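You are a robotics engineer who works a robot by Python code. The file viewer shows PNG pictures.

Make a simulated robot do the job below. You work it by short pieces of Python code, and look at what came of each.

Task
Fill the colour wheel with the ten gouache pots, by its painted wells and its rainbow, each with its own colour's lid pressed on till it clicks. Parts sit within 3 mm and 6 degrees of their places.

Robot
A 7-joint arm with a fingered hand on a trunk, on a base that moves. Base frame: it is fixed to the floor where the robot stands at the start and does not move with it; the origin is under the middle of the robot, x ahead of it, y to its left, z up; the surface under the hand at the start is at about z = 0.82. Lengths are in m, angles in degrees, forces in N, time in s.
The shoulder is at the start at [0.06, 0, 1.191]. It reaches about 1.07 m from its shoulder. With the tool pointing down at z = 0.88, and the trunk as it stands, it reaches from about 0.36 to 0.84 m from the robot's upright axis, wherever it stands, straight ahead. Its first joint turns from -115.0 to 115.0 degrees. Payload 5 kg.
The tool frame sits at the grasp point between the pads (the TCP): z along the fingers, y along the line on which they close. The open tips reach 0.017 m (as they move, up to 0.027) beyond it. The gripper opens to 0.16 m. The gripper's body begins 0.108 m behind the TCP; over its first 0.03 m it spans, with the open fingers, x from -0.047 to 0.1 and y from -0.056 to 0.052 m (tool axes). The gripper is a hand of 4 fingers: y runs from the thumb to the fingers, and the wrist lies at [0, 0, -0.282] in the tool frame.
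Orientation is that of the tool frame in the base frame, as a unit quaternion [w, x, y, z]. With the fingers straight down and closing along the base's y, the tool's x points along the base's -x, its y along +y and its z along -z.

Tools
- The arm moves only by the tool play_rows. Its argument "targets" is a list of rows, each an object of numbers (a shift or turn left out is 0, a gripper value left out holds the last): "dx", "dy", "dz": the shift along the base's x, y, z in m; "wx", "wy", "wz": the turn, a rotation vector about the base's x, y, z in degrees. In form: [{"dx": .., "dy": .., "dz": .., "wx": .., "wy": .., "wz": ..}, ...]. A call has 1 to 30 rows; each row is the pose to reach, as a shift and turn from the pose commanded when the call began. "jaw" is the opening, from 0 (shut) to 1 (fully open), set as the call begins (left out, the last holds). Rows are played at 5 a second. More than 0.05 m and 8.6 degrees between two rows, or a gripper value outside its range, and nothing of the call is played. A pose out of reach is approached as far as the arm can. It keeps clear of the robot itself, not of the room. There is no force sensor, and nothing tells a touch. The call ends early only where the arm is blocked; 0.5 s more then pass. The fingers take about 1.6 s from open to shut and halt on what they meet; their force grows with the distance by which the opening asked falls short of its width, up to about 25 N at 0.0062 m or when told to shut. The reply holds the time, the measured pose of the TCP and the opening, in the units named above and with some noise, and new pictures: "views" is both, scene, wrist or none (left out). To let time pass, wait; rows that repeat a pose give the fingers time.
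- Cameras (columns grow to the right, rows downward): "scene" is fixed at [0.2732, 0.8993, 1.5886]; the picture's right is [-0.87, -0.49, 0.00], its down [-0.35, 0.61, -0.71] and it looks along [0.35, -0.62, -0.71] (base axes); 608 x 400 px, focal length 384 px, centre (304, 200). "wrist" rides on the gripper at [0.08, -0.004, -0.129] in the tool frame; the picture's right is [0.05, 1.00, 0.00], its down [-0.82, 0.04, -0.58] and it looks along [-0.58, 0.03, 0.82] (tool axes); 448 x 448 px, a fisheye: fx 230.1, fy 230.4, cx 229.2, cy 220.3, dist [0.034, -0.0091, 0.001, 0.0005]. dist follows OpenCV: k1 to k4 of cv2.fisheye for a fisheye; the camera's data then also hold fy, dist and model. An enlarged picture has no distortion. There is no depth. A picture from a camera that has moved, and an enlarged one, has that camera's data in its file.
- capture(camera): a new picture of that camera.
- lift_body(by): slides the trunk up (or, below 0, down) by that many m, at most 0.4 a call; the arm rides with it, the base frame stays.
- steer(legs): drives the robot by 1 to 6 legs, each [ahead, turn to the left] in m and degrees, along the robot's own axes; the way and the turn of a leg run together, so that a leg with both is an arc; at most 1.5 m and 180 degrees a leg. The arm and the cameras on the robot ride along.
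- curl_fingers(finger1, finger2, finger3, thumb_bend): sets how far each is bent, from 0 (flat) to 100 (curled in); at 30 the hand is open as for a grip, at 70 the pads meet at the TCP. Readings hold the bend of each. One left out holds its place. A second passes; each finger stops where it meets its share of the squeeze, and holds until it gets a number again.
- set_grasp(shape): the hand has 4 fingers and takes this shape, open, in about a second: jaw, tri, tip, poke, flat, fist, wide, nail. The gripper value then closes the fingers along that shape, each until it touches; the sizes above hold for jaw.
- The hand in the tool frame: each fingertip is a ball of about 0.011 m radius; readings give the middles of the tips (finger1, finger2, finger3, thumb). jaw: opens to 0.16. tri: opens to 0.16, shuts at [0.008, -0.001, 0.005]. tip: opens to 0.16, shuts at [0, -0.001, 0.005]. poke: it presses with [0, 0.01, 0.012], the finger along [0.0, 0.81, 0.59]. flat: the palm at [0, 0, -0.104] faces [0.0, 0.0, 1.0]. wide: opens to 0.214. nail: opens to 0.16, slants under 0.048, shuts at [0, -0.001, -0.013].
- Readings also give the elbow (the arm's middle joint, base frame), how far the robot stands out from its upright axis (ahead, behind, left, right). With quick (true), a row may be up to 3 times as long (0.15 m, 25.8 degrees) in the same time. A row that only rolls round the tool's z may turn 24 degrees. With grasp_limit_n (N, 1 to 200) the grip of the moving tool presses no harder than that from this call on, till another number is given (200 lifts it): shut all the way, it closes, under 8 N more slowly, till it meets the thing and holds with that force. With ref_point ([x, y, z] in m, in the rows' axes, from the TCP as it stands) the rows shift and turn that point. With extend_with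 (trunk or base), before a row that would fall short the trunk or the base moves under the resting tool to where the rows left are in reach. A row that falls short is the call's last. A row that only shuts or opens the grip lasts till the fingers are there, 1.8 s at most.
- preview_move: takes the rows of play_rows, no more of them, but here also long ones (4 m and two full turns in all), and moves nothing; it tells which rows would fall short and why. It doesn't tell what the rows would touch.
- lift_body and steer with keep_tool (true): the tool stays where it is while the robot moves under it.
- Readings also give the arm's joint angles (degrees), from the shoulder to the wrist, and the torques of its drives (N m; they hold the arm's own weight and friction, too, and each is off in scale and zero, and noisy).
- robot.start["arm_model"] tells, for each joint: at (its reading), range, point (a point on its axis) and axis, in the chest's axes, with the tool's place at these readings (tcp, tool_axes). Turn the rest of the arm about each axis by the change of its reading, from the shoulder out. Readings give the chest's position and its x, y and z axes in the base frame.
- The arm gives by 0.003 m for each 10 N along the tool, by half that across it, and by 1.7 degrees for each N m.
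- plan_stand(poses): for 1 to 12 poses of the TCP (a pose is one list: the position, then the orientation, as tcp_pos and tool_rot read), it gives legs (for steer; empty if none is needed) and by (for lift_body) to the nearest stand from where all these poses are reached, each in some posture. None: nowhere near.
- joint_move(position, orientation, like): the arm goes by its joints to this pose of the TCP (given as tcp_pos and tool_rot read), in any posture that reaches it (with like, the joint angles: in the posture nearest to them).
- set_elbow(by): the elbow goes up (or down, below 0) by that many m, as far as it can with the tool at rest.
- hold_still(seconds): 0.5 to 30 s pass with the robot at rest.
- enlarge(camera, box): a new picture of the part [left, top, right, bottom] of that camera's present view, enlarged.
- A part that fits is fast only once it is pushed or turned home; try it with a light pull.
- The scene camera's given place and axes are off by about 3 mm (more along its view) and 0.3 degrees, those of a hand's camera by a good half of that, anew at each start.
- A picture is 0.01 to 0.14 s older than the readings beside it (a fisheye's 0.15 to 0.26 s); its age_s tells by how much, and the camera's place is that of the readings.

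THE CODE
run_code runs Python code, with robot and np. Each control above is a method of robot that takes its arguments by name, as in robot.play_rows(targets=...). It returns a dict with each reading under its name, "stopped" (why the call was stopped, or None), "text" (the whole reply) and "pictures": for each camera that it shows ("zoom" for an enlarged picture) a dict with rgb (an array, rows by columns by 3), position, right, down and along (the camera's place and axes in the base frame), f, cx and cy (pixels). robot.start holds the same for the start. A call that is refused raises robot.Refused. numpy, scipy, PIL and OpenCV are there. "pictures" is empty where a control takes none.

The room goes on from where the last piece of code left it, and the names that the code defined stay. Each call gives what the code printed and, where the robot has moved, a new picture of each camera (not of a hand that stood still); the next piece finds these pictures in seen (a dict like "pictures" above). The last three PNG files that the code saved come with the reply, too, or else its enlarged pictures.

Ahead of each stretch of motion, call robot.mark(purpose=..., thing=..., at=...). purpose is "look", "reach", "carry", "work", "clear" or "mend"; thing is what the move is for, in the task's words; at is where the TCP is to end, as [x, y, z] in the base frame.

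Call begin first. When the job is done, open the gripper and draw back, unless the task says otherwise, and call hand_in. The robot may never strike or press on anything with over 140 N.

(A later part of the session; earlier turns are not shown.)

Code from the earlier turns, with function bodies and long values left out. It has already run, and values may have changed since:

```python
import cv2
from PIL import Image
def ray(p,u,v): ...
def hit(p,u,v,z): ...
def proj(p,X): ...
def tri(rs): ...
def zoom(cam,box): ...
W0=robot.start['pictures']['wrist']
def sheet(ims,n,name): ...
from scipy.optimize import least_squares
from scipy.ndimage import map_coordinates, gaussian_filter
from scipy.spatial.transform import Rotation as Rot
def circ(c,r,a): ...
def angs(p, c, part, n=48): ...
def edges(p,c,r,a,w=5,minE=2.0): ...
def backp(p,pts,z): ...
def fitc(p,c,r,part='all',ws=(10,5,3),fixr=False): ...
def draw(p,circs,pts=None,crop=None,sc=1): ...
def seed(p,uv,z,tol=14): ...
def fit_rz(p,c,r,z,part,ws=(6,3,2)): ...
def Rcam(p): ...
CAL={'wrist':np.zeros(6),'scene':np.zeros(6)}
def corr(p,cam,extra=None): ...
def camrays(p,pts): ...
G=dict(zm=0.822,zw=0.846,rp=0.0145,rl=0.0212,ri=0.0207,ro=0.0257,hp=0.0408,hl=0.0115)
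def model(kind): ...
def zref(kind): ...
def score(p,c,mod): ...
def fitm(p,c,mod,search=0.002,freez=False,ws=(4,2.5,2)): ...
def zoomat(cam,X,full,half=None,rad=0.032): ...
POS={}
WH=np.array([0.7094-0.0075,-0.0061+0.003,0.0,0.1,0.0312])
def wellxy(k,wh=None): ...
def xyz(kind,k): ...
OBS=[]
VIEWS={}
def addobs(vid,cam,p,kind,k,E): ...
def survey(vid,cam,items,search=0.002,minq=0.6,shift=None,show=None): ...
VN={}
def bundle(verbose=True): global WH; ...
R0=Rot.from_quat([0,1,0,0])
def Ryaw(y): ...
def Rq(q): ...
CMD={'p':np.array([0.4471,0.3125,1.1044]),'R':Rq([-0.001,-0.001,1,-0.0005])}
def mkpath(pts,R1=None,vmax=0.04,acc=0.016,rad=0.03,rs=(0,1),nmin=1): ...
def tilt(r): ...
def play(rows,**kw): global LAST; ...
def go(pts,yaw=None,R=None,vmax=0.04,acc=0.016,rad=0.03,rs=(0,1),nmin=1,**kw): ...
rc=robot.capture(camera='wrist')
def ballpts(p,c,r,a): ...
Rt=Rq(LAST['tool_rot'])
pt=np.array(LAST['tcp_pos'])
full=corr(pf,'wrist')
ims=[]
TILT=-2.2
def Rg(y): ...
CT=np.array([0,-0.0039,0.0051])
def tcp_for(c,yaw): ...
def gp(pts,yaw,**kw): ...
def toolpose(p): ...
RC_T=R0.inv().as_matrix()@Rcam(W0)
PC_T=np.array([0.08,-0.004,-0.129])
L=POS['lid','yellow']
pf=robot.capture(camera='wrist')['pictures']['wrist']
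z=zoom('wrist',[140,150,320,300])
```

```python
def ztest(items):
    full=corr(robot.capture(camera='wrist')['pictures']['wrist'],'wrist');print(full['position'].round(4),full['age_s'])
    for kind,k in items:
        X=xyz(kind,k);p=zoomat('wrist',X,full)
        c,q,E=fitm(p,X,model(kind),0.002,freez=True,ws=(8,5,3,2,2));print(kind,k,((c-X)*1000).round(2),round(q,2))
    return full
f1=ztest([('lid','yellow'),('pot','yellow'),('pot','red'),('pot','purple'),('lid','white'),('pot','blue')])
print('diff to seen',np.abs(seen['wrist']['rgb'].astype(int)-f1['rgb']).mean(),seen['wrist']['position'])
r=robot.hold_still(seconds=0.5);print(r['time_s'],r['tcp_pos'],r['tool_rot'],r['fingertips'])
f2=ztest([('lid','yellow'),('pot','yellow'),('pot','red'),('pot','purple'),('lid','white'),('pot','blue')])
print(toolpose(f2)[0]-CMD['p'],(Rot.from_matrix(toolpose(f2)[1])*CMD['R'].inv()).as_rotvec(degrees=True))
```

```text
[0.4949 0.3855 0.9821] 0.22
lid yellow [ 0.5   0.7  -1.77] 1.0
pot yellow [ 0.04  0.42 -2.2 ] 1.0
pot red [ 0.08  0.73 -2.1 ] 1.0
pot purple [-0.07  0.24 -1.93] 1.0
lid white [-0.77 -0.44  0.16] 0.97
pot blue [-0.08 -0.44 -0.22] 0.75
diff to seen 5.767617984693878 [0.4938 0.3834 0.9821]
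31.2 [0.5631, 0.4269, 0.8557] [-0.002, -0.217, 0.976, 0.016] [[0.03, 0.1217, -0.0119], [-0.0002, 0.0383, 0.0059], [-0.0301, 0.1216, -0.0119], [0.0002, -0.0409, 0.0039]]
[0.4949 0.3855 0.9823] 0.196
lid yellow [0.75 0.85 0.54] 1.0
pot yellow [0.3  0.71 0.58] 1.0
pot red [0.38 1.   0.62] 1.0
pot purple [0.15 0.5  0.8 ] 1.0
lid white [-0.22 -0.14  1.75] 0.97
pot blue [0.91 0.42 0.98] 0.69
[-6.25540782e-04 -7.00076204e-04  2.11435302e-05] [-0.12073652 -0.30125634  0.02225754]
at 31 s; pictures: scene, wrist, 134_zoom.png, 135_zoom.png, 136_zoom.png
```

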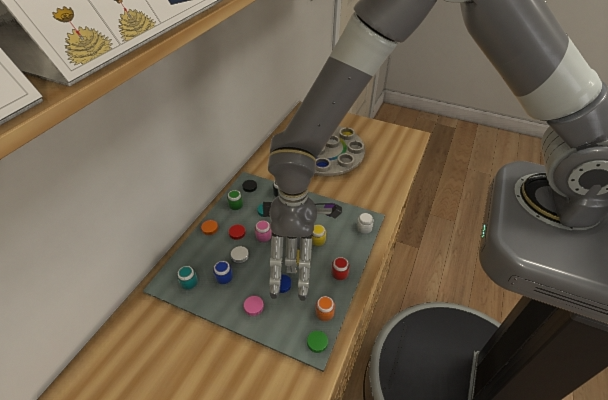

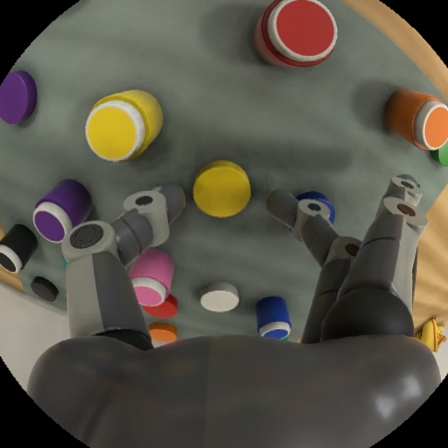

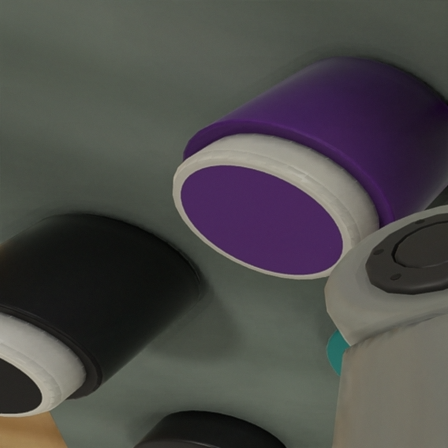

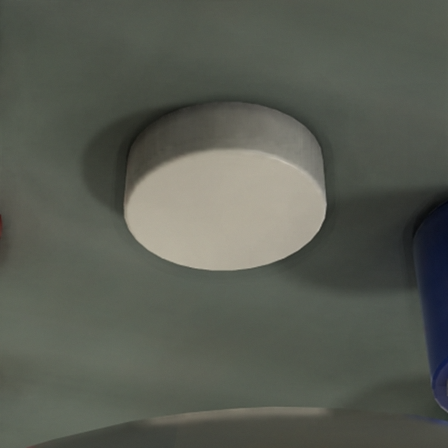

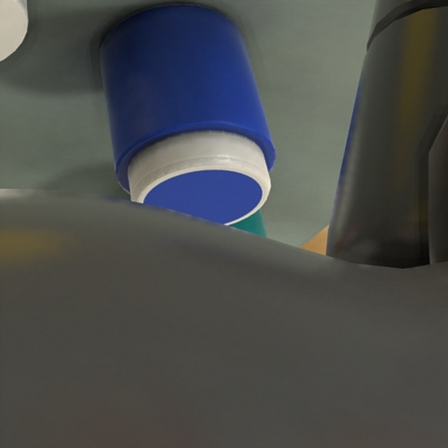

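```python
LOOSE={'W1':3,'W2':10,'W3':10}
OBS[:]=[o for o in OBS if o[0]!='W3'];VIEWS.pop('W3');VN.pop('W3')
import inspect
def bundle(verbose=True):
    global WH
    objs=sorted({(o[1],o[2]) for o in OBS if o[1]!='well'});wv=[v for v in VIEWS if VIEWS[v][0]=='wrist']
    gk=['zm','zw','rp','rl','ri','ro','hp']
    x0=np.r_[CAL['scene'],CAL['wrist'],[G[k] for k in gk],WH,np.ravel([POS[o] for o in objs]),np.ravel([VN.get(v,np.zeros(6)) for v in wv])]
    io=24;iv=io+2*len(objs)
    sig=np.r_[[0.003]*2,0.005,[np.radians(0.3)]*3,[0.0015]*2,0.0025,[np.radians(0.18)]*3];sv=np.concatenate([np.r_[[0.0003]*3,[np.radians(0.06)]*3]*LOOSE.get(v,1) for v in wv])
    def res(x):
        g=dict(G);g.update(zip(gk,x[12:19]));wh=x[19:24];out=[x[:12]/sig,x[iv:]/sv];cams={}
        for v,(cam,o,R) in VIEWS.items():
            e=x[:6] if cam=='scene' else x[6:12]+x[iv+6*wv.index(v):iv+6*wv.index(v)+6]
            cams[v]=(o+R@e[:3],R@Rot.from_rotvec(e[3:]).as_matrix(),0.0005 if cam=='scene' else 0.001)
        for v,kind,k,Es in OBS:
            o,R,sg=cams[v]
            if kind=='well': c=wellxy(k,wh);m=[(g['zw'],g['ri']),(g['zw'],g['ro'])]
            else:
                i=io+2*objs.index((kind,k));c=x[i:i+2]
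                m=[(g['zm']+g['hp'],g['rp'])] if kind=='pot' else [(g['zm']+g['hl']-0.0003,g['rl']),(g['zm'],g['rl'])]
            for e,(z,r) in zip(Es,m):
                d=e@R.T;B=o[:2]+d[:,:2]*((z-o[2])/d[:,2])[:,None]
                out.append((np.linalg.norm(B-c,axis=1)-r)/(sg*np.linalg.norm(np.r_[c,z]-o)))
        return np.concatenate(out)
    s=least_squares(res,x0,x_scale=1e-3,method='lm');x=s.x
    CAL['scene']=x[:6];CAL['wrist']=x[6:12];G.update(zip(gk,x[12:19]));WH=x[19:24]
    for i,o in enumerate(objs): POS[o]=x[io+2*i:io+2*i+2]
    for i,v in enumerate(wv): VN[v]=x[iv+6*i:iv+6*i+6]
    sd=np.sqrt(np.diag(np.linalg.inv(s.jac.T@s.jac)))
    f=lambda e:np.r_[e[:3]*1000,np.degrees(e[3:])].round(2)
    if verbose:
        print('rms',np.std(s.fun[12+6*len(wv):]).round(2),'\nscene',f(x[:6]),'\nwrist',f(x[6:12]),'sd',f(sd[6:12]))
        print({k:round(float(v),5) for k,v in G.items()},'sd zm',sd[12].round(5),'WH',WH.round(4),sd[19:21].round(5))
        for v in wv[-6:]: print(v,f(VN[v]))
o=survey('W4','wrist',[('lid','yellow'),('pot','yellow'),('pot','red'),('pot','purple'),('lid','white'),('pot','pink')],0.002)
bundle()
def intool(X,p):
    t,R=toolpose(p);return R.T@(np.array(X)-t)
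full=corr(robot.capture(camera='wrist')['pictures']['wrist'],'wrist')
p=zoomat('wrist',xyz('lid','yellow'),full);c,q,E=fitm(p,xyz('lid','yellow'),model('lid'),0.002,freez=True)
print(c,q,'lid top in tool',intool(c,p))
t,R=toolpose(full);ims=[]
for i in(3,1):
    c=t+R@np.array(r['fingertips'][i]);p=zoomat('wrist',c,full,half=38);print(c)
    im=cv2.resize((255*(p['rgb']/255.)**0.6).astype(np.uint8),None,fx=1.6,fy=1.6,interpolation=cv2.INTER_CUBIC)
    for q in proj(p,ballpts(p,c,0.011,np.linspace(0,6.28,50)))*1.6: cv2.circle(im,(int(q[0]),int(q[1])),1,(255,255,0),-1)
    ims.append(im)
sheet(ims,2,'w.png')
```

```text
W4 lid yellow [0.5668 0.4235 0.836 ] d [1. 1.] q 1.0 
W4 pot yellow [0.5447 0.3452 0.8666] d [0.5 0.5] q 1.0 
W4 pot red [0.4527 0.4084 0.8666] d [0.2 1.1] q 1.0 
W4 pot purple [0.6329 0.3091 0.8666] d [ 1.1 -0. ] q 1.0 
W4 lid white [0.6888 0.4822 0.836 ] d [2.4 1.1] q 0.53 SKIP
W4 pot pink [0.672  0.4011 0.8666] d [1.8 0.6] q 0.74 
rms 0.24 
scene [-0.7   1.68  2.43 -0.11  0.34  0.08] 
wrist [ 2.29  0.17 -1.15 -0.04  0.03 -0.05] sd [0.95 1.22 1.67 0.04 0.09 0.11]
{'zm': 0.82659, 'zw': 0.84865, 'rp': 0.01441, 'rl': 0.02089, 'ri': 0.02045, 'ro': 0.02545, 'hp': 0.04206, 'hl': 0.0115} sd zm 0.00187 WH [ 0.6986  0.0007 -0.0042  0.0988  0.0309] [0.00179 0.00161]
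W0 [ 0.14  0.15  0.14 -0.   -0.01  0.01]
W1 [-0.93  0.29 -0.15 -0.09  0.06  0.02]
W2 [ 0.95  0.52  0.11 -0.12 -0.3   0.43]
W4 [ 0.04 -0.18 -0.14  0.01  0.01 -0.02]
[0.56344812 0.42301611 0.8382421 ] 1.0 lid top in tool [ 0.00069098 -0.00251131  0.01550204]
[0.58025307 0.38808166 0.84852404]
[0.54710388 0.46003594 0.84923998]
at 31 s; pictures: w.png
```

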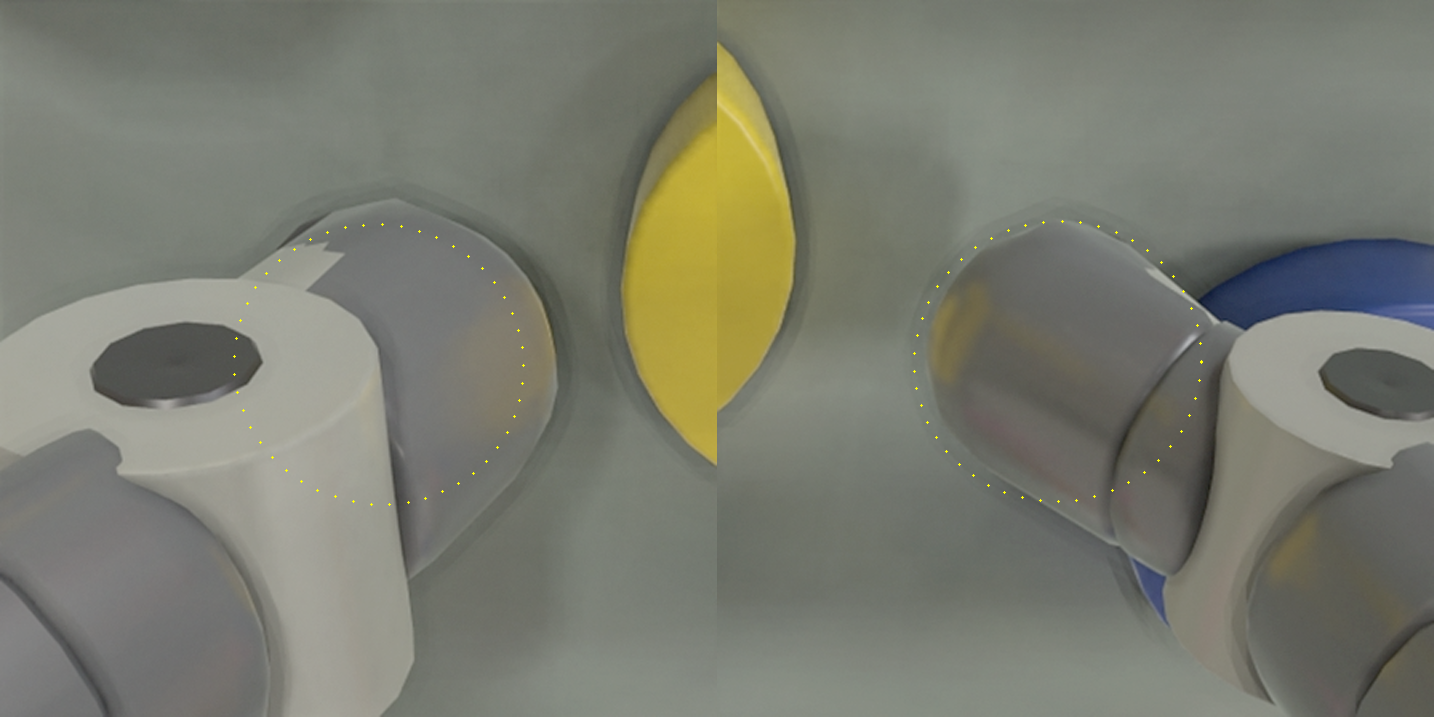

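```python
CT=np.array([0,-0.0015,0.005])
def camerr():
    p=robot.capture(camera='wrist')['pictures']['wrist'];t,R=toolpose(p)
    print('   cam-derived err',((t-CMD['p'])*1000).round(2),(Rot.from_matrix(R)*CMD['R'].inv()).as_rotvec(degrees=True).round(2));return corr(p,'wrist')
def rel(d,n=None,step=0.006,hold=0,**kw):
    d=np.array(d,float);n=n or max(1,int(np.ceil(np.linalg.norm(d)/step)))
    rows=[dict(dx=float(d[0]*i/n),dy=float(d[1]*i/n),dz=float(d[2]*i/n)) for i in list(range(1,n+1))+[n]*hold]
    return play(rows,**kw)
d=Rg(25).apply([0.0003,-0.001,0]);d[2]=-0.0125
r=rel(d,n=3);camerr()
r=rel([0,0,0],jaw=0);full=camerr();print(r['bend'],r['fingertips'])
X=xyz('lid','yellow');p=zoomat('wrist',X,full,half=50);c,q,E=fitm(p,X,model('lid'),0.003,freez=True,ws=(8,5,3,2,2))
print(c,q,'lid top in tool',intool(c,p))
Image.fromarray(draw(p,[(c+[0,0,dz],rr) for dz,rr,_ in model('lid')],np.vstack(E),sc=2)).save('w.png')
```

```text
t 32.2 tcp [0.5631, 0.4248, 0.8461] err [-0.9  0.1  4.8] rerr [-0.79 -0.54 -0.04] w 0.0562 f [-0.0002  0.0383  0.0059] th [-0.0002 -0.0399  0.003 ] 
   tq [-2.01, -22.02, 3.31, -4.61, 0.32, -0.56, -0.01] 
   cam-derived err [-1.23  0.52  3.97] [-0.84 -0.52 -0.06]
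t 34.1 tcp [0.5639, 0.425, 0.8459] err [-0.1  0.3  4.6] rerr [-0.65 -0.63 -0.05] w 0.0369 f [-0.0001  0.0212  0.0052] th [ 0.     -0.0361  0.0031] 
   tq [-2.7, -20.69, 4.41, -3.96, 0.74, -0.33, -0.05] 
   cam-derived err [ 0.86 -0.63  4.67] [-0.74 -0.7   0.12]
[12.0, 65.0, 12.0, 57.0] [[0.0304, 0.1131, -0.0057], [-0.0001, 0.0212, 0.0052], [-0.0299, 0.1126, -0.0059], [0.0, -0.0361, 0.0031]]
[0.5658443  0.41946847 0.83991494] 0.4722222222222222 lid top in tool [ 0.00107183 -0.00476911  0.00594857]
at 34 s; pictures: scene, wrist, w.png
```

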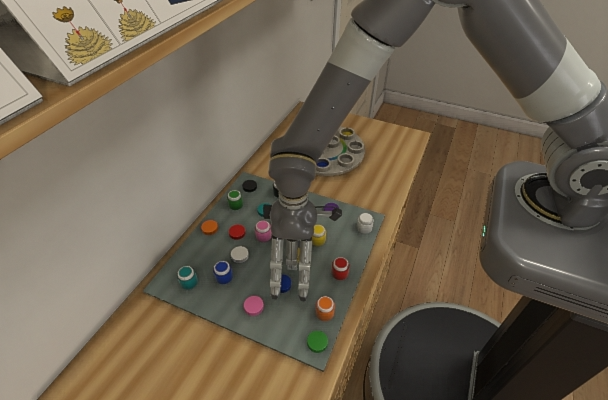

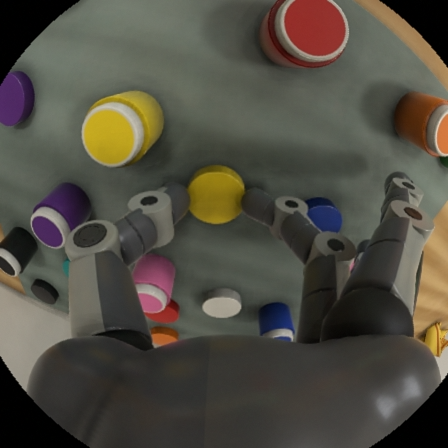

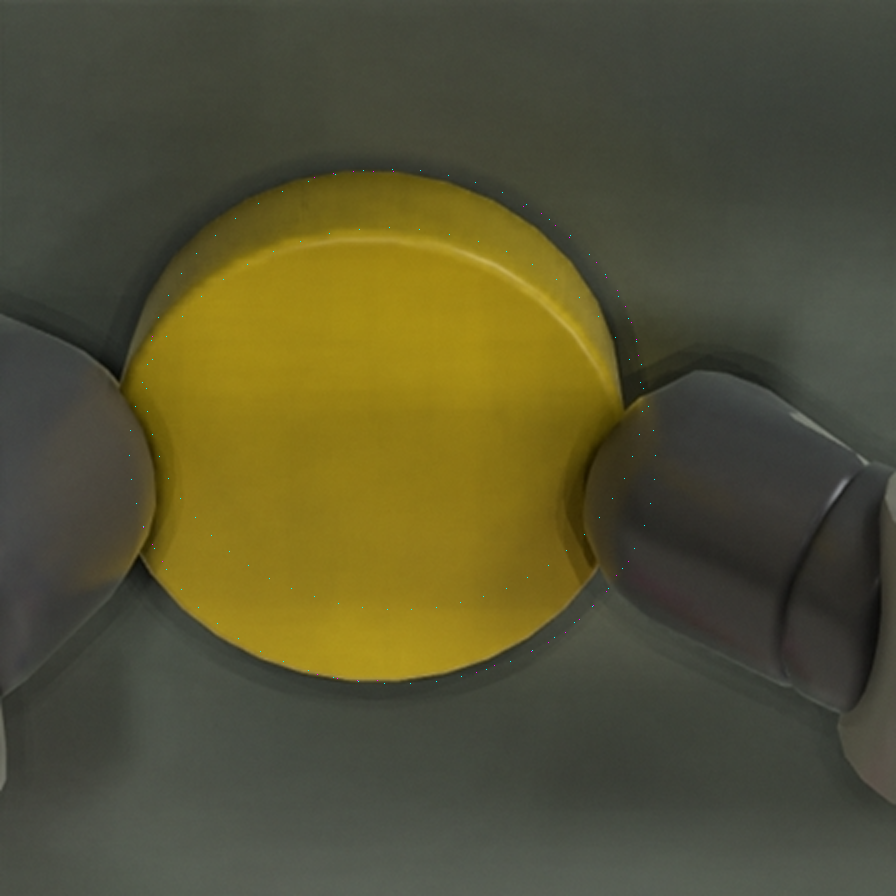

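```python
def cyl_pts(c,tl,dz,r,a):
    R=Rot.from_rotvec([tl[0],tl[1],0]).as_matrix()
    return c+np.stack([r*np.cos(a),r*np.sin(a),np.full(len(a),dz)],1)@R.T
def search_edges(p,P,N,w,minE=1.5):
    if '_g' not in p: p['_g']=gaussian_filter(p['rgb'].astype(float),(0.8,0.8,0))
    im=p['_g'];s=np.arange(-w,w+0.01,0.25);Q=P[:,None,:]+s[None,:,None]*N[:,None,:]
    def samp(Q): return np.stack([map_coordinates(im[...,ch],[Q[...,1]-0.5,Q[...,0]-0.5],order=1,mode='nearest') for ch in range(3)],-1)
    Gd=np.linalg.norm(samp(Q+0.6*N[:,None,:])-samp(Q-0.6*N[:,None,:]),axis=-1);i=Gd.argmax(1)
    pts=Q[np.arange(len(P)),i];H,Wd=im.shape[:2]
    ok=(Gd.max(1)>minE)&(i>0)&(i<len(s)-1)&(pts[:,0]>2)&(pts[:,0]<Wd-2)&(pts[:,1]>2)&(pts[:,1]<H-2)
    return pts,ok
def arcs(p,c,mod,n=40):
    a0=np.arctan2(p['position'][1]-c[1],p['position'][0]-c[0])
    return [(dz,r,a0+np.radians(np.linspace(lo,hi,n))) for dz,r,lo,hi in mod]
def rapid(p,c,mod,tl=(0,0),free=(1,1,1,0,0),ws=(12,6,3,2,2),prior=None):
    x=np.r_[c,tl].astype(float);fr=np.array(free,bool);x00=x.copy()
    for w in ws:
        A=arcs(p,x[:3],mod)
        f=lambda x,da=0: proj(p,np.vstack([cyl_pts(x[:3],x[3:],dz,r,a+da) for dz,r,a in A]))
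        P=f(x);T=f(x,0.01)-P;N=np.stack([T[:,1],-T[:,0]],1);N/=np.linalg.norm(N,axis=1)[:,None]
        pts,ok=search_edges(p,P,N,w)
        if ok.sum()<8: return x,0,pts[ok],P
        def res(q):
            y=x.copy();y[fr]=q;e=((f(y)-pts)*N).sum(1)[ok]
            return e if prior is None else np.r_[e,((y-x00)/prior)[fr]*0.5]
        s=least_squares(res,x[fr],loss='cauchy',f_scale=max(0.5,w/5),x_scale=np.array([1e-3]*3+[0.02]*2)[fr]);x[fr]=s.x
    good=np.abs(s.fun[:ok.sum()])<1.0
    return x,good.sum()/len(P),pts[ok][good],f(x)
def grid_init(p,c,mod,rng=0.006,st=0.0006):
    if '_G' not in p:
        g=gaussian_filter(p['rgb'].astype(np.float32),(1.3,1.3,0));p['_G']=(np.gradient(g,axis=1),np.gradient(g,axis=0))
    g=gaussian_filter(p['rgb'].astype(np.float32),(2.5,2.5,0));gx,gy=np.gradient(g,axis=1),np.gradient(g,axis=0);H,W=gx.shape[:2]
    A=arcs(p,c,mod,24);X=np.vstack([cyl_pts(c,(0,0),dz,r,a) for dz,r,a in A]);X2=np.vstack([cyl_pts(c,(0,0),dz,r,a+0.01) for dz,r,a in A])
    T=proj(p,X2)-proj(p,X);N=np.stack([T[:,1],-T[:,0]],1);N/=np.linalg.norm(N,axis=1)[:,None];best=(-1,None)
    for a in np.arange(-rng,rng+1e-9,st):
        for b in np.arange(-rng,rng+1e-9,st):
            P=proj(p,X+[a,b,0]);u=np.clip(P[:,0].astype(int),0,W-1);v=np.clip(P[:,1].astype(int),0,H-1)
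            t=np.sqrt(np.linalg.norm(gx[v,u]*N[:,:1]+gy[v,u]*N[:,1:],axis=1)).sum()
            if t>best[0]: best=(t,c+[a,b,0])
    return best[1]
def lidmod(): return [(-0.0003,G['rl'],122,238),(-G['hl'],G['rl'],-80,80)]
def show(p,sets,name=None,sc=2,gam=0.75):
    im=cv2.resize((255*(p['rgb']/255.)**gam).astype(np.uint8),None,fx=sc,fy=sc,interpolation=cv2.INTER_CUBIC)
    for P,col in sets:
        for q in np.array(P)*sc-0.5: cv2.circle(im,(int(round(q[0])),int(round(q[1]))),1,col,-1)
    if name: Image.fromarray(im).save(name)
    return im
def inhand(full,guess_t=(0,-0.006,0.006),half=45):
    t,R=toolpose(full);X=t+R@np.array(guess_t);p=zoomat('wrist',X,full,half=half)
    c=grid_init(p,X,lidmod());x,q,pts,P=rapid(p,c,lidmod());x2,q2,pts,P=rapid(p,x[:3],lidmod(),free=(1,1,1,1,1),ws=(3,2,2),prior=np.array([1,1,1,0.03,0.03]))
    print('   lid top',x[:3].round(4),'tool',(intool(x[:3],p)*1000).round(2),'q',round(q,2),'| free tilt: tool',(intool(x2[:3],p)*1000).round(2),np.degrees(x2[3:]).round(1),round(q2,2))
    return p,x,show(p,[(P,(0,255,255)),(pts,(255,0,255))],sc=1.5)
p,x,im1=inhand(full)
robot.mark(purpose='carry',thing='yellow lid',at=[*POS['pot','yellow'].round(3),0.878])
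r=play([dict(dz=z) for z in(0.004,0.009,0.016,0.024,0.028,0.029,0.029)]);full=camerr()
p,x,im2=inhand(full);sheet([im1,im2],2,'w.png')
```

```text
lid top [0.5675 0.4182 0.8382] tool [ 0.11 -6.65  7.63] q 0.99 | free tilt: tool [ 0.09 -6.63  7.77] [ 0.1 -0.3] 0.99
t 36.0 tcp [0.5639, 0.4243, 0.8721] err [-0.1 -0.4  1.8] rerr [-0.1   0.07  0.18] w 0.0 f [0.0008 0.0072 0.0058] th [ 0.0007 -0.0154  0.0031] 
   tq [-1.36, -26.4, 2.7, -6.81, 0.14, -0.07, 0.07] 
   cam-derived err [-0.08 -0.66  0.68] [-0.26 -0.02  0.12]
   lid top [0.5609 0.4195 0.8664] tool [ 4.59 -3.03  4.47] q 0.41 | free tilt: tool [ 4.6  -2.85  4.5 ] [-0.9 -0.5] 0.39
at 36 s; pictures: scene, wrist, w.png
```

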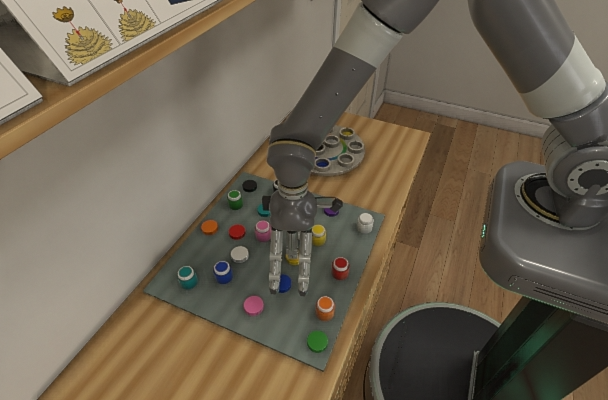

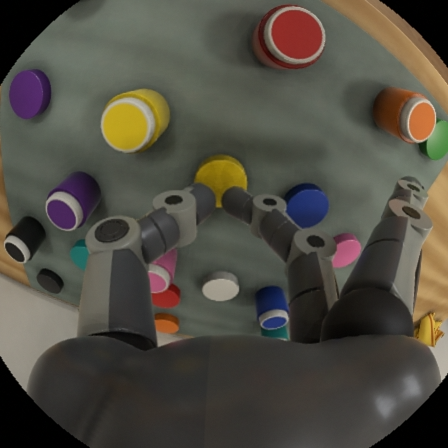

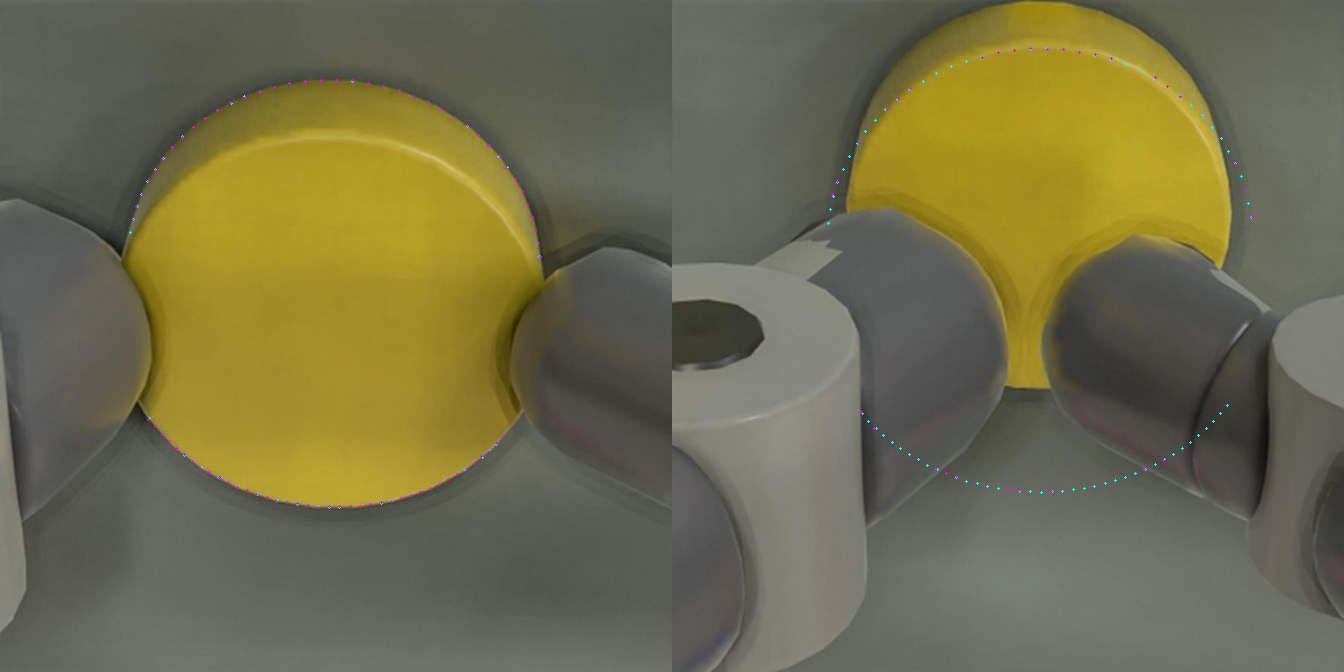

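```python
print(LAST['text'])
full=corr(robot.capture(camera='wrist')['pictures']['wrist'],'wrist');fs=corr(robot.capture(camera='scene')['pictures']['scene'],'scene')
t,R=toolpose(full);ims=[]
def tipview(cam,i,rad=0.011,half=20):
    c=t+R@np.array(LAST['fingertips'][i]);f=full if cam=='wrist' else fs;u,v=proj(f,c)[0]
    p=corr(zoom(cam,[u-half,v-half,u+half,v+half]),cam);u,v=proj(p,c)[0].astype(int)
    return show(p,[(proj(p,ballpts(p,c,rad,np.linspace(0,6.28,40))),(255,255,0)),(proj(p,c),(255,0,0))],sc=1.5,gam=0.6),p
a,_=tipview('wrist',0,half=25);b,_=tipview('wrist',3,0.013,40)
sheet([a,b],2,'w.png')
a,p=tipview('scene',0);Image.fromarray(cv2.resize(a,None,fx=1.6,fy=1.6)).save('s.png')
o=survey('W5','wrist',[('pot','yellow'),('pot','red'),('pot','purple'),('lid','white'),('pot','blue'),('pot','orange'),('lid','purple'),('pot','black')],0.002)
bundle()
```

```text
time_s: 36.0
tcp_pos: [0.5639, 0.4243, 0.8721]
tool_rot: [-0.005, -0.218, 0.976, 0.018]
gripper_width: 0.0
shape: tip
bend: [1.0, 71.0, 1.0, 68.0]
fingertips: [[0.0308, 0.1245, -0.0155], [0.0008, 0.0072, 0.0058], [-0.0296, 0.1262, -0.0157], [0.0007, -0.0154, 0.0031]]
joint angles: [-5.8, 38.0, 12.8, 113.1, -20.4, 35.2, -92.8]
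joint torques: [-1.36, -26.4, 2.7, -6.81, 0.14, -0.07, 0.07]
elbow: [0.3724, 0.2896, 1.4741]
joints allow a turn about the tool's z of: [360.0, -110.0]
trunk travel left (down, up): [-0.8, 0.19]
robot x, y, heading: [0.0517, 0.2252, 5.7]
stands out: [0.597, 0.302, 0.345, 0.345]
chest position: [0.0494, 0.2248, 1.1915]
chest axes: [[0.9955, 0.095, -0.0001], [-0.095, 0.9955, -0.0001], [0.0001, 0.0002, 1.0]]
W5 pot yellow [0.5427 0.3455 0.8686] d [1.2 0.3] q 1.0 
W5 pot red [0.4509 0.4081 0.8686] d [0.9 0.4] q 1.0 
W5 pot purple [0.6306 0.3098 0.8686] d [1.7 0.3] q 1.0 
W5 lid white [0.6847 0.4819 0.8381] d [1.1 0.8] q 0.81 
W5 pot blue [0.6801 0.5497 0.8686] d [0.9 0.9] q 0.94 
W5 pot orange [0.4355 0.516  0.8686] d [0.9 0.3] q 1.0 
W5 lid purple [0.558  0.2372 0.8381] d [ 1.6 -0. ] q 0.89 
rms 0.24 
scene [-0.73  2.25  1.78 -0.11  0.33  0.06] 
wrist [ 3.31  0.02 -1.43 -0.05  0.06 -0.02] sd [0.88 1.21 1.63 0.04 0.08 0.11]
{'zm': 0.82695, 'zw': 0.84899, 'rp': 0.01441, 'rl': 0.02089, 'ri': 0.02044, 'ro': 0.02544, 'hp': 0.04205, 'hl': 0.0115} sd zm 0.00183 WH [ 0.6983  0.002  -0.0038  0.0988  0.0309] [0.00174 0.00153]
W0 [ 0.18  0.25  0.16  0.   -0.02 -0.04]
W1 [-0.88  0.41 -0.13 -0.08  0.04 -0.02]
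W2 [ 1.03  1.03  0.29 -0.11 -0.32  0.38]
W4 [ 0.11  0.3   0.02  0.01 -0.   -0.06]
W5 [-0.07 -0.6  -0.2  -0.01  0.03  0.09]
at 36 s; pictures: w.png, s.png
```

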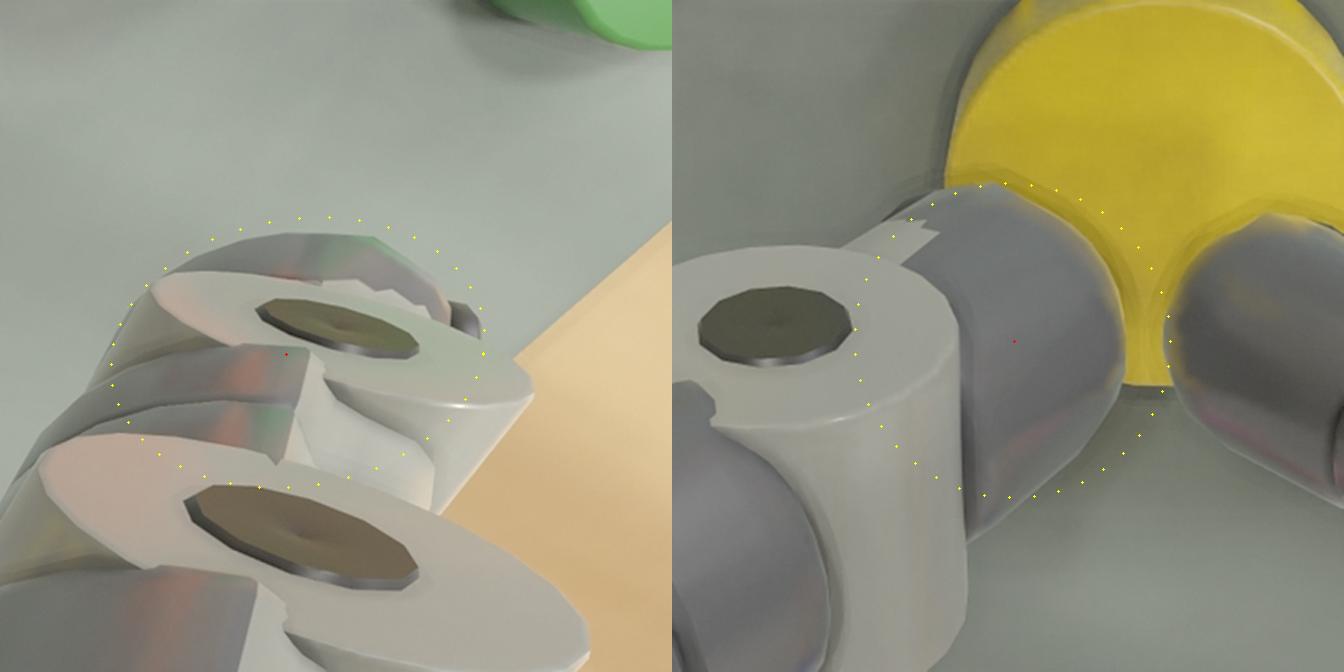

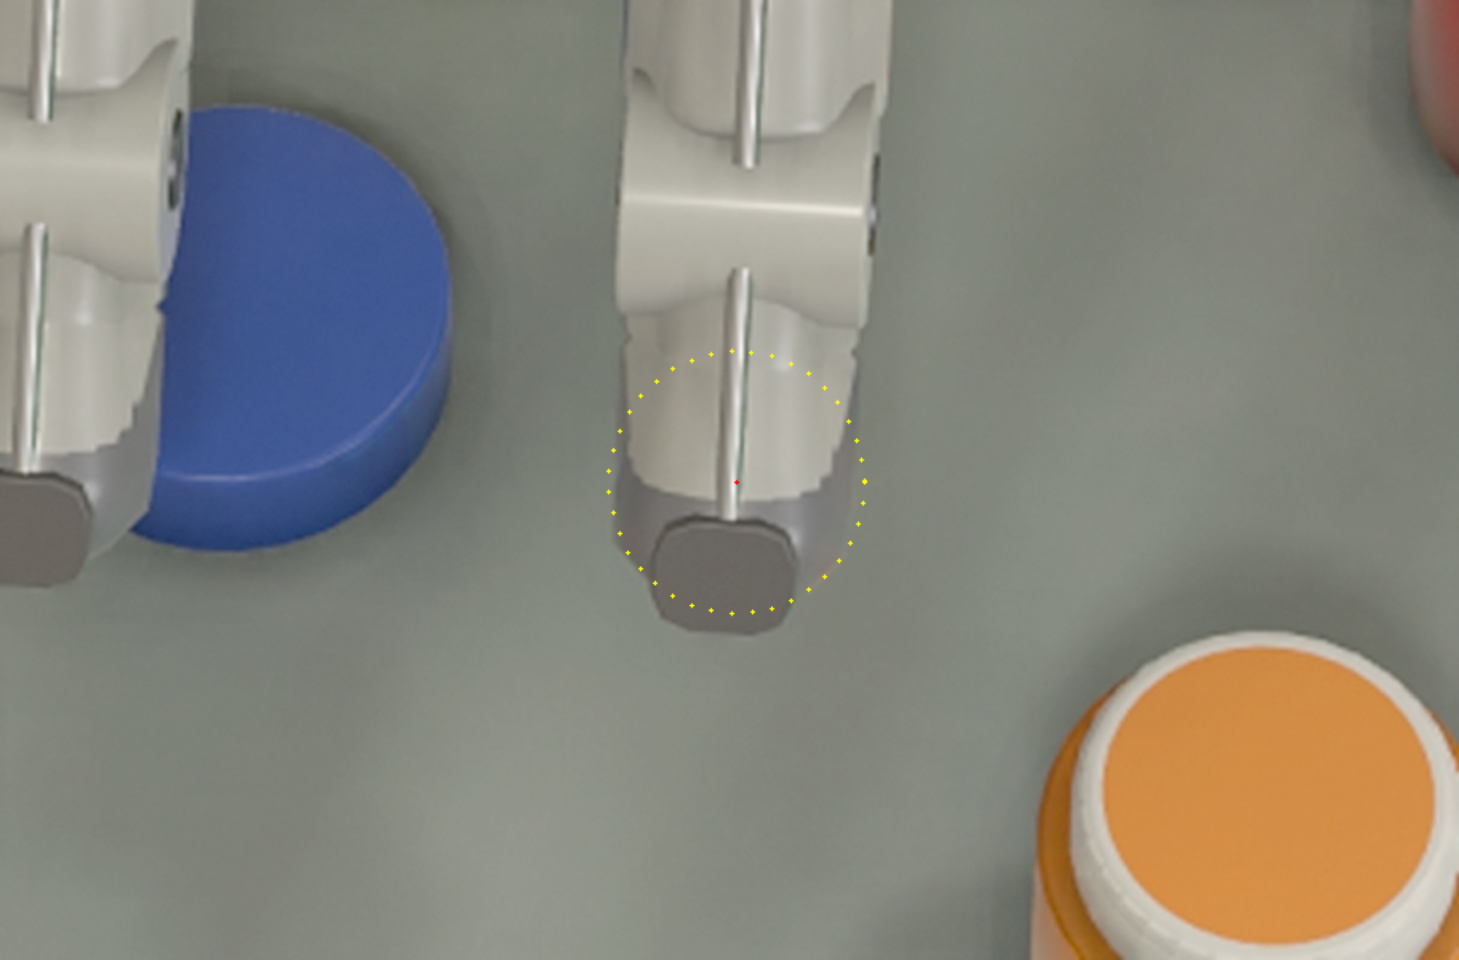

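```python
X=np.array([0.5665,0.419,zref('lid')]);p=zoomat('wrist',X,full,half=45)
md=[(-G['hl'],G['rl'],-80,80)];c=grid_init(p,X,md);x,q,pts,P=rapid(p,c,md,free=(1,1,0,0,0));print(x,q)
POS['lid','yellow']=x[:2].copy();OBS[:]=[o for o in OBS if not(o[1]=='lid' and o[2]=='yellow')]
TILT=0;CT=np.array([0,-0.002,0.0])
ZPICK=0.8437
L=POS['lid','yellow']
robot.mark(purpose='mend',thing='yellow lid',at=[*L.round(3),ZPICK])
r=gp([[L[0],L[1],0.866]],25,nmin=4,jaw=0.34)
r=gp([[L[0],L[1],ZPICK]],25,acc=0.005);camerr()
r=rel([0,0,0],jaw=0,grasp_limit_n=6);full=camerr()
p,x,im1=inhand(full,(0,-0.002,0.007));Image.fromarray(im1).save('w.png')
```

```text
[0.56499256 0.42275278 0.83845396 0.         0.        ] 1.0
t 37.1 tcp [0.5635, 0.4251, 0.8676] err [-0.6  0.5  1.6] rerr [0.   0.   0.07] w 0.0536 f [0.0004 0.0371 0.0076] th [-0.0007 -0.0399  0.0038] 
   tq [-1.09, -26.19, 2.73, -6.62, 0.09, -0.11, 0.13] 
t 38.5 tcp [0.5635, 0.4245, 0.8459] err [-0.6 -0.1  2.2] rerr [0.09 0.14 0.07] w 0.0546 f [-0.0002  0.0383  0.0059] th [-0.0007 -0.0399  0.0038] 
   tq [-1.92, -25.51, 2.84, -6.39, 0.03, -0.18, 0.02] 
   cam-derived err [-1.09 -1.3   2.86] [ 0.02 -0.04 -0.1 ]
t 39.2 tcp [0.5639, 0.4244, 0.846] err [-0.2 -0.2  2.3] rerr [ 0.02 -0.11  0.07] w 0.042 f [-0.0004  0.0309  0.0066] th [ 0.     -0.0344  0.0039] 
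   tq [-2.19, -26.02, 2.98, -5.23, 0.21, -0.05, 0.07] 
   cam-derived err [-1.19 -0.21  2.37] [-0.12 -0.04  0.07]
   lid top [0.5636 0.4227 0.8387] tool [ 0.11 -1.74  7.42] q 0.99 | free tilt: tool [ 0.09 -1.7   7.58] [-0.1 -0.5] 0.99
at 39 s; pictures: scene, wrist, w.png
```

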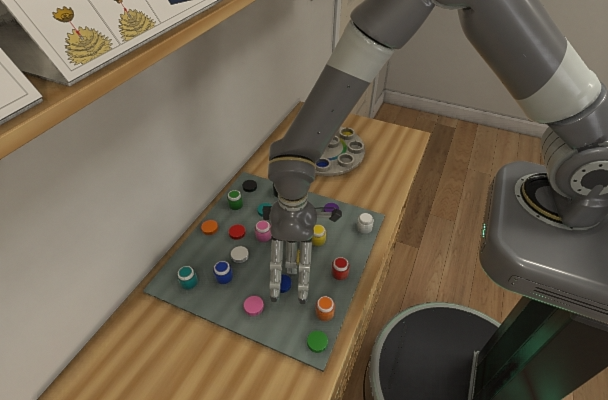

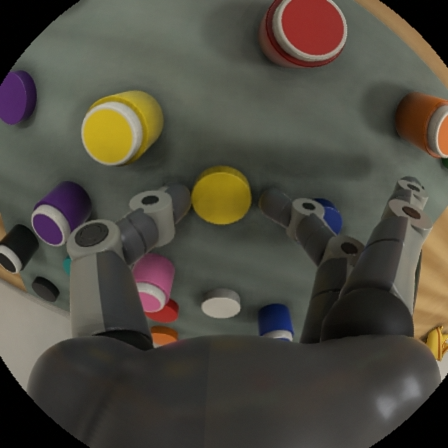

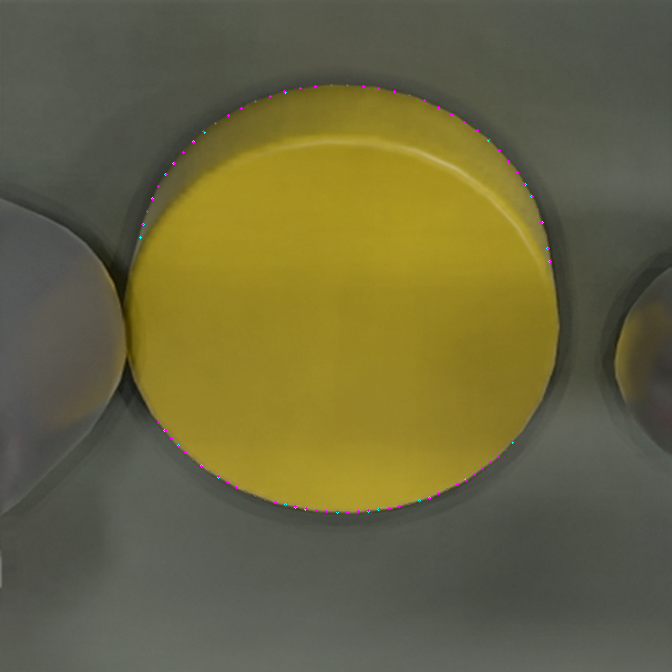

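```python
robot.mark(purpose='carry',thing='yellow lid',at=[*POS['pot','yellow'].round(3),0.878])
r=play([dict(dz=z) for z in(0.0,0.002,0.007,0.015,0.023,0.031,0.039,0.044,0.046,0.046)]);full=camerr()
p,x,im2=inhand(full,(0,-0.002,0.007));Image.fromarray(im2).save('w.png')
```

```text
t 41.6 tcp [0.5635, 0.4247, 0.891] err [-0.6  0.1  1.3] rerr [0.11 0.02 0.07] w 0.0366 f [0.0007 0.028  0.0065] th [ 0.0004 -0.0312  0.0046] 
   tq [-1.01, -25.58, 2.6, -7.3, 0.14, 0.03, -0.03] 
   cam-derived err [-1.77 -0.41  0.47] [-0.01 -0.06  0.12]
   lid top [0.5618 0.425  0.8824] tool [0.2  0.99 7.74] q 0.98 | free tilt: tool [0.21 0.82 7.71] [0.9 0.5] 0.99
at 42 s; pictures: scene, wrist, w.png
```

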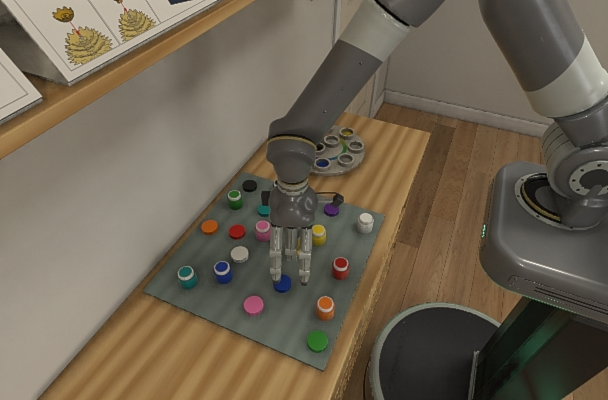

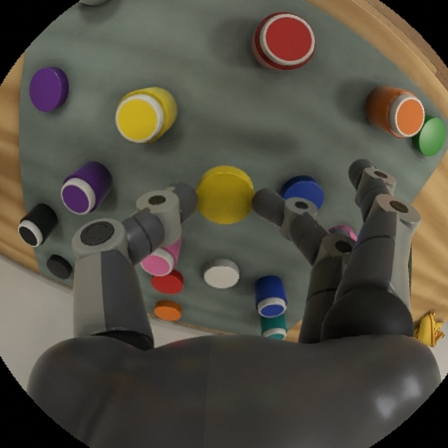

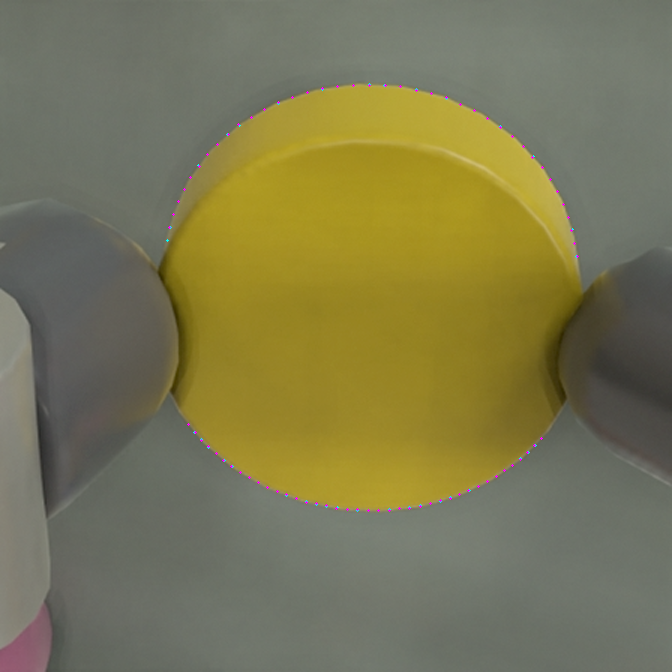

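```python
print(LAST['bend'],LAST['fingertips'])
o=survey('W6','wrist',[('pot','yellow'),('pot','red'),('pot','purple'),('lid','white'),('pot','blue'),('pot','orange'),('lid','purple'),('pot','black')],0.002)
bundle()
full=corr(robot.capture(camera='wrist')['pictures']['wrist'],'wrist')
for k in('yellow','purple','blue'):
    X=xyz('pot',k);p=zoomat('wrist',X-[0,0,0.015],full,half=40);c,q,E=fitm(p,X,model('pot'),0.002,freez=False,ws=(6,4,2,2))
    z=c[2]
    print(k,c.round(4),q,'bottom',np.array(fit_rz(p,c,0.02,z-0.041,'near'))-[0,z,0],'neckbase',np.array(fit_rz(p,c,0.0171,z-0.008,'near',(3,2)))-[0,z,0],'shoulder',np.array(fit_rz(p,c,0.0198,z-0.0085,'near',(3,2)))-[0,z,0])
    if k=='yellow': Image.fromarray(cv2.resize(p['rgb'],None,fx=2,fy=2,interpolation=cv2.INTER_CUBIC)).save('w.png')
```

```text
[28.0, 61.0, 28.0, 61.0] [[0.0308, 0.0945, 0.0038], [0.0007, 0.028, 0.0065], [-0.0311, 0.0939, 0.0039], [0.0004, -0.0312, 0.0046]]
W6 pot yellow [0.5406 0.3463 0.869 ] d [-0.6  0. ] q 1.0 
W6 pot red [0.4492 0.4088 0.869 ] d [-0.5 -0. ] q 1.0 
W6 pot purple [0.6279 0.3109 0.869 ] d [-0.7  0.2] q 1.0 
W6 lid white [0.6824 0.4822 0.8385] d [-0.8 -0. ] q 1.0 
W6 pot blue [0.678  0.5498 0.869 ] d [-0.8 -0.1] q 0.96 
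W6 pot orange [0.4337 0.5168 0.869 ] d [-0.6  0.1] q 1.0 
W6 lid purple [0.5556 0.2387 0.8385] d [-0.5  0.3] q 0.99 
W6 pot black [0.712  0.2479 0.869 ] d [-1.   0.4] q 1.0 
rms 0.25 
scene [-0.49  2.19  1.91 -0.11  0.32  0.06] 
wrist [ 3.1  -0.01 -1.41 -0.06  0.04 -0.03] sd [0.84 1.19 1.63 0.03 0.08 0.11]
{'zm': 0.8269, 'zw': 0.84895, 'rp': 0.01441, 'rl': 0.0209, 'ri': 0.02044, 'ro': 0.02544, 'hp': 0.04206, 'hl': 0.0115} sd zm 0.00181 WH [ 0.6983  0.0018 -0.0037  0.0988  0.0309] [0.00172 0.00151]
W0 [ 0.18  0.23  0.15  0.01 -0.01 -0.03]
W1 [-0.89  0.37 -0.14 -0.07  0.06 -0.02]
W2 [ 1.07  0.93  0.23 -0.1  -0.3   0.38]
W4 [ 0.13  0.21 -0.04  0.02  0.02 -0.05]
W5 [-0.05 -0.69 -0.26  0.    0.05  0.1 ]
W6 [-0.05  0.19  0.13 -0.03 -0.05 -0.02]
yellow [0.5407 0.3461 0.869 ] 1.0 bottom [ 0.0199     -0.04005983  0.04      ] neckbase [ 0.0169     -0.00805983  0.03      ] shoulder [ 0.02       -0.00845983  0.04      ]
purple [0.628  0.3107 0.869 ] 1.0 bottom [ 0.0194     -0.04225983  0.2       ] neckbase [ 0.017      -0.00775983  0.05      ] shoulder [ 0.0206     -0.00665983  0.14      ]
blue [0.6781 0.5497 0.869 ] 0.9861111111111112 bottom [ 0.0186     -0.04305983  0.15      ] neckbase [ 0.0171     -0.00775983  0.09      ] shoulder [ 0.0203     -0.00745983  0.21      ]
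at 42 s; pictures: w.png
```

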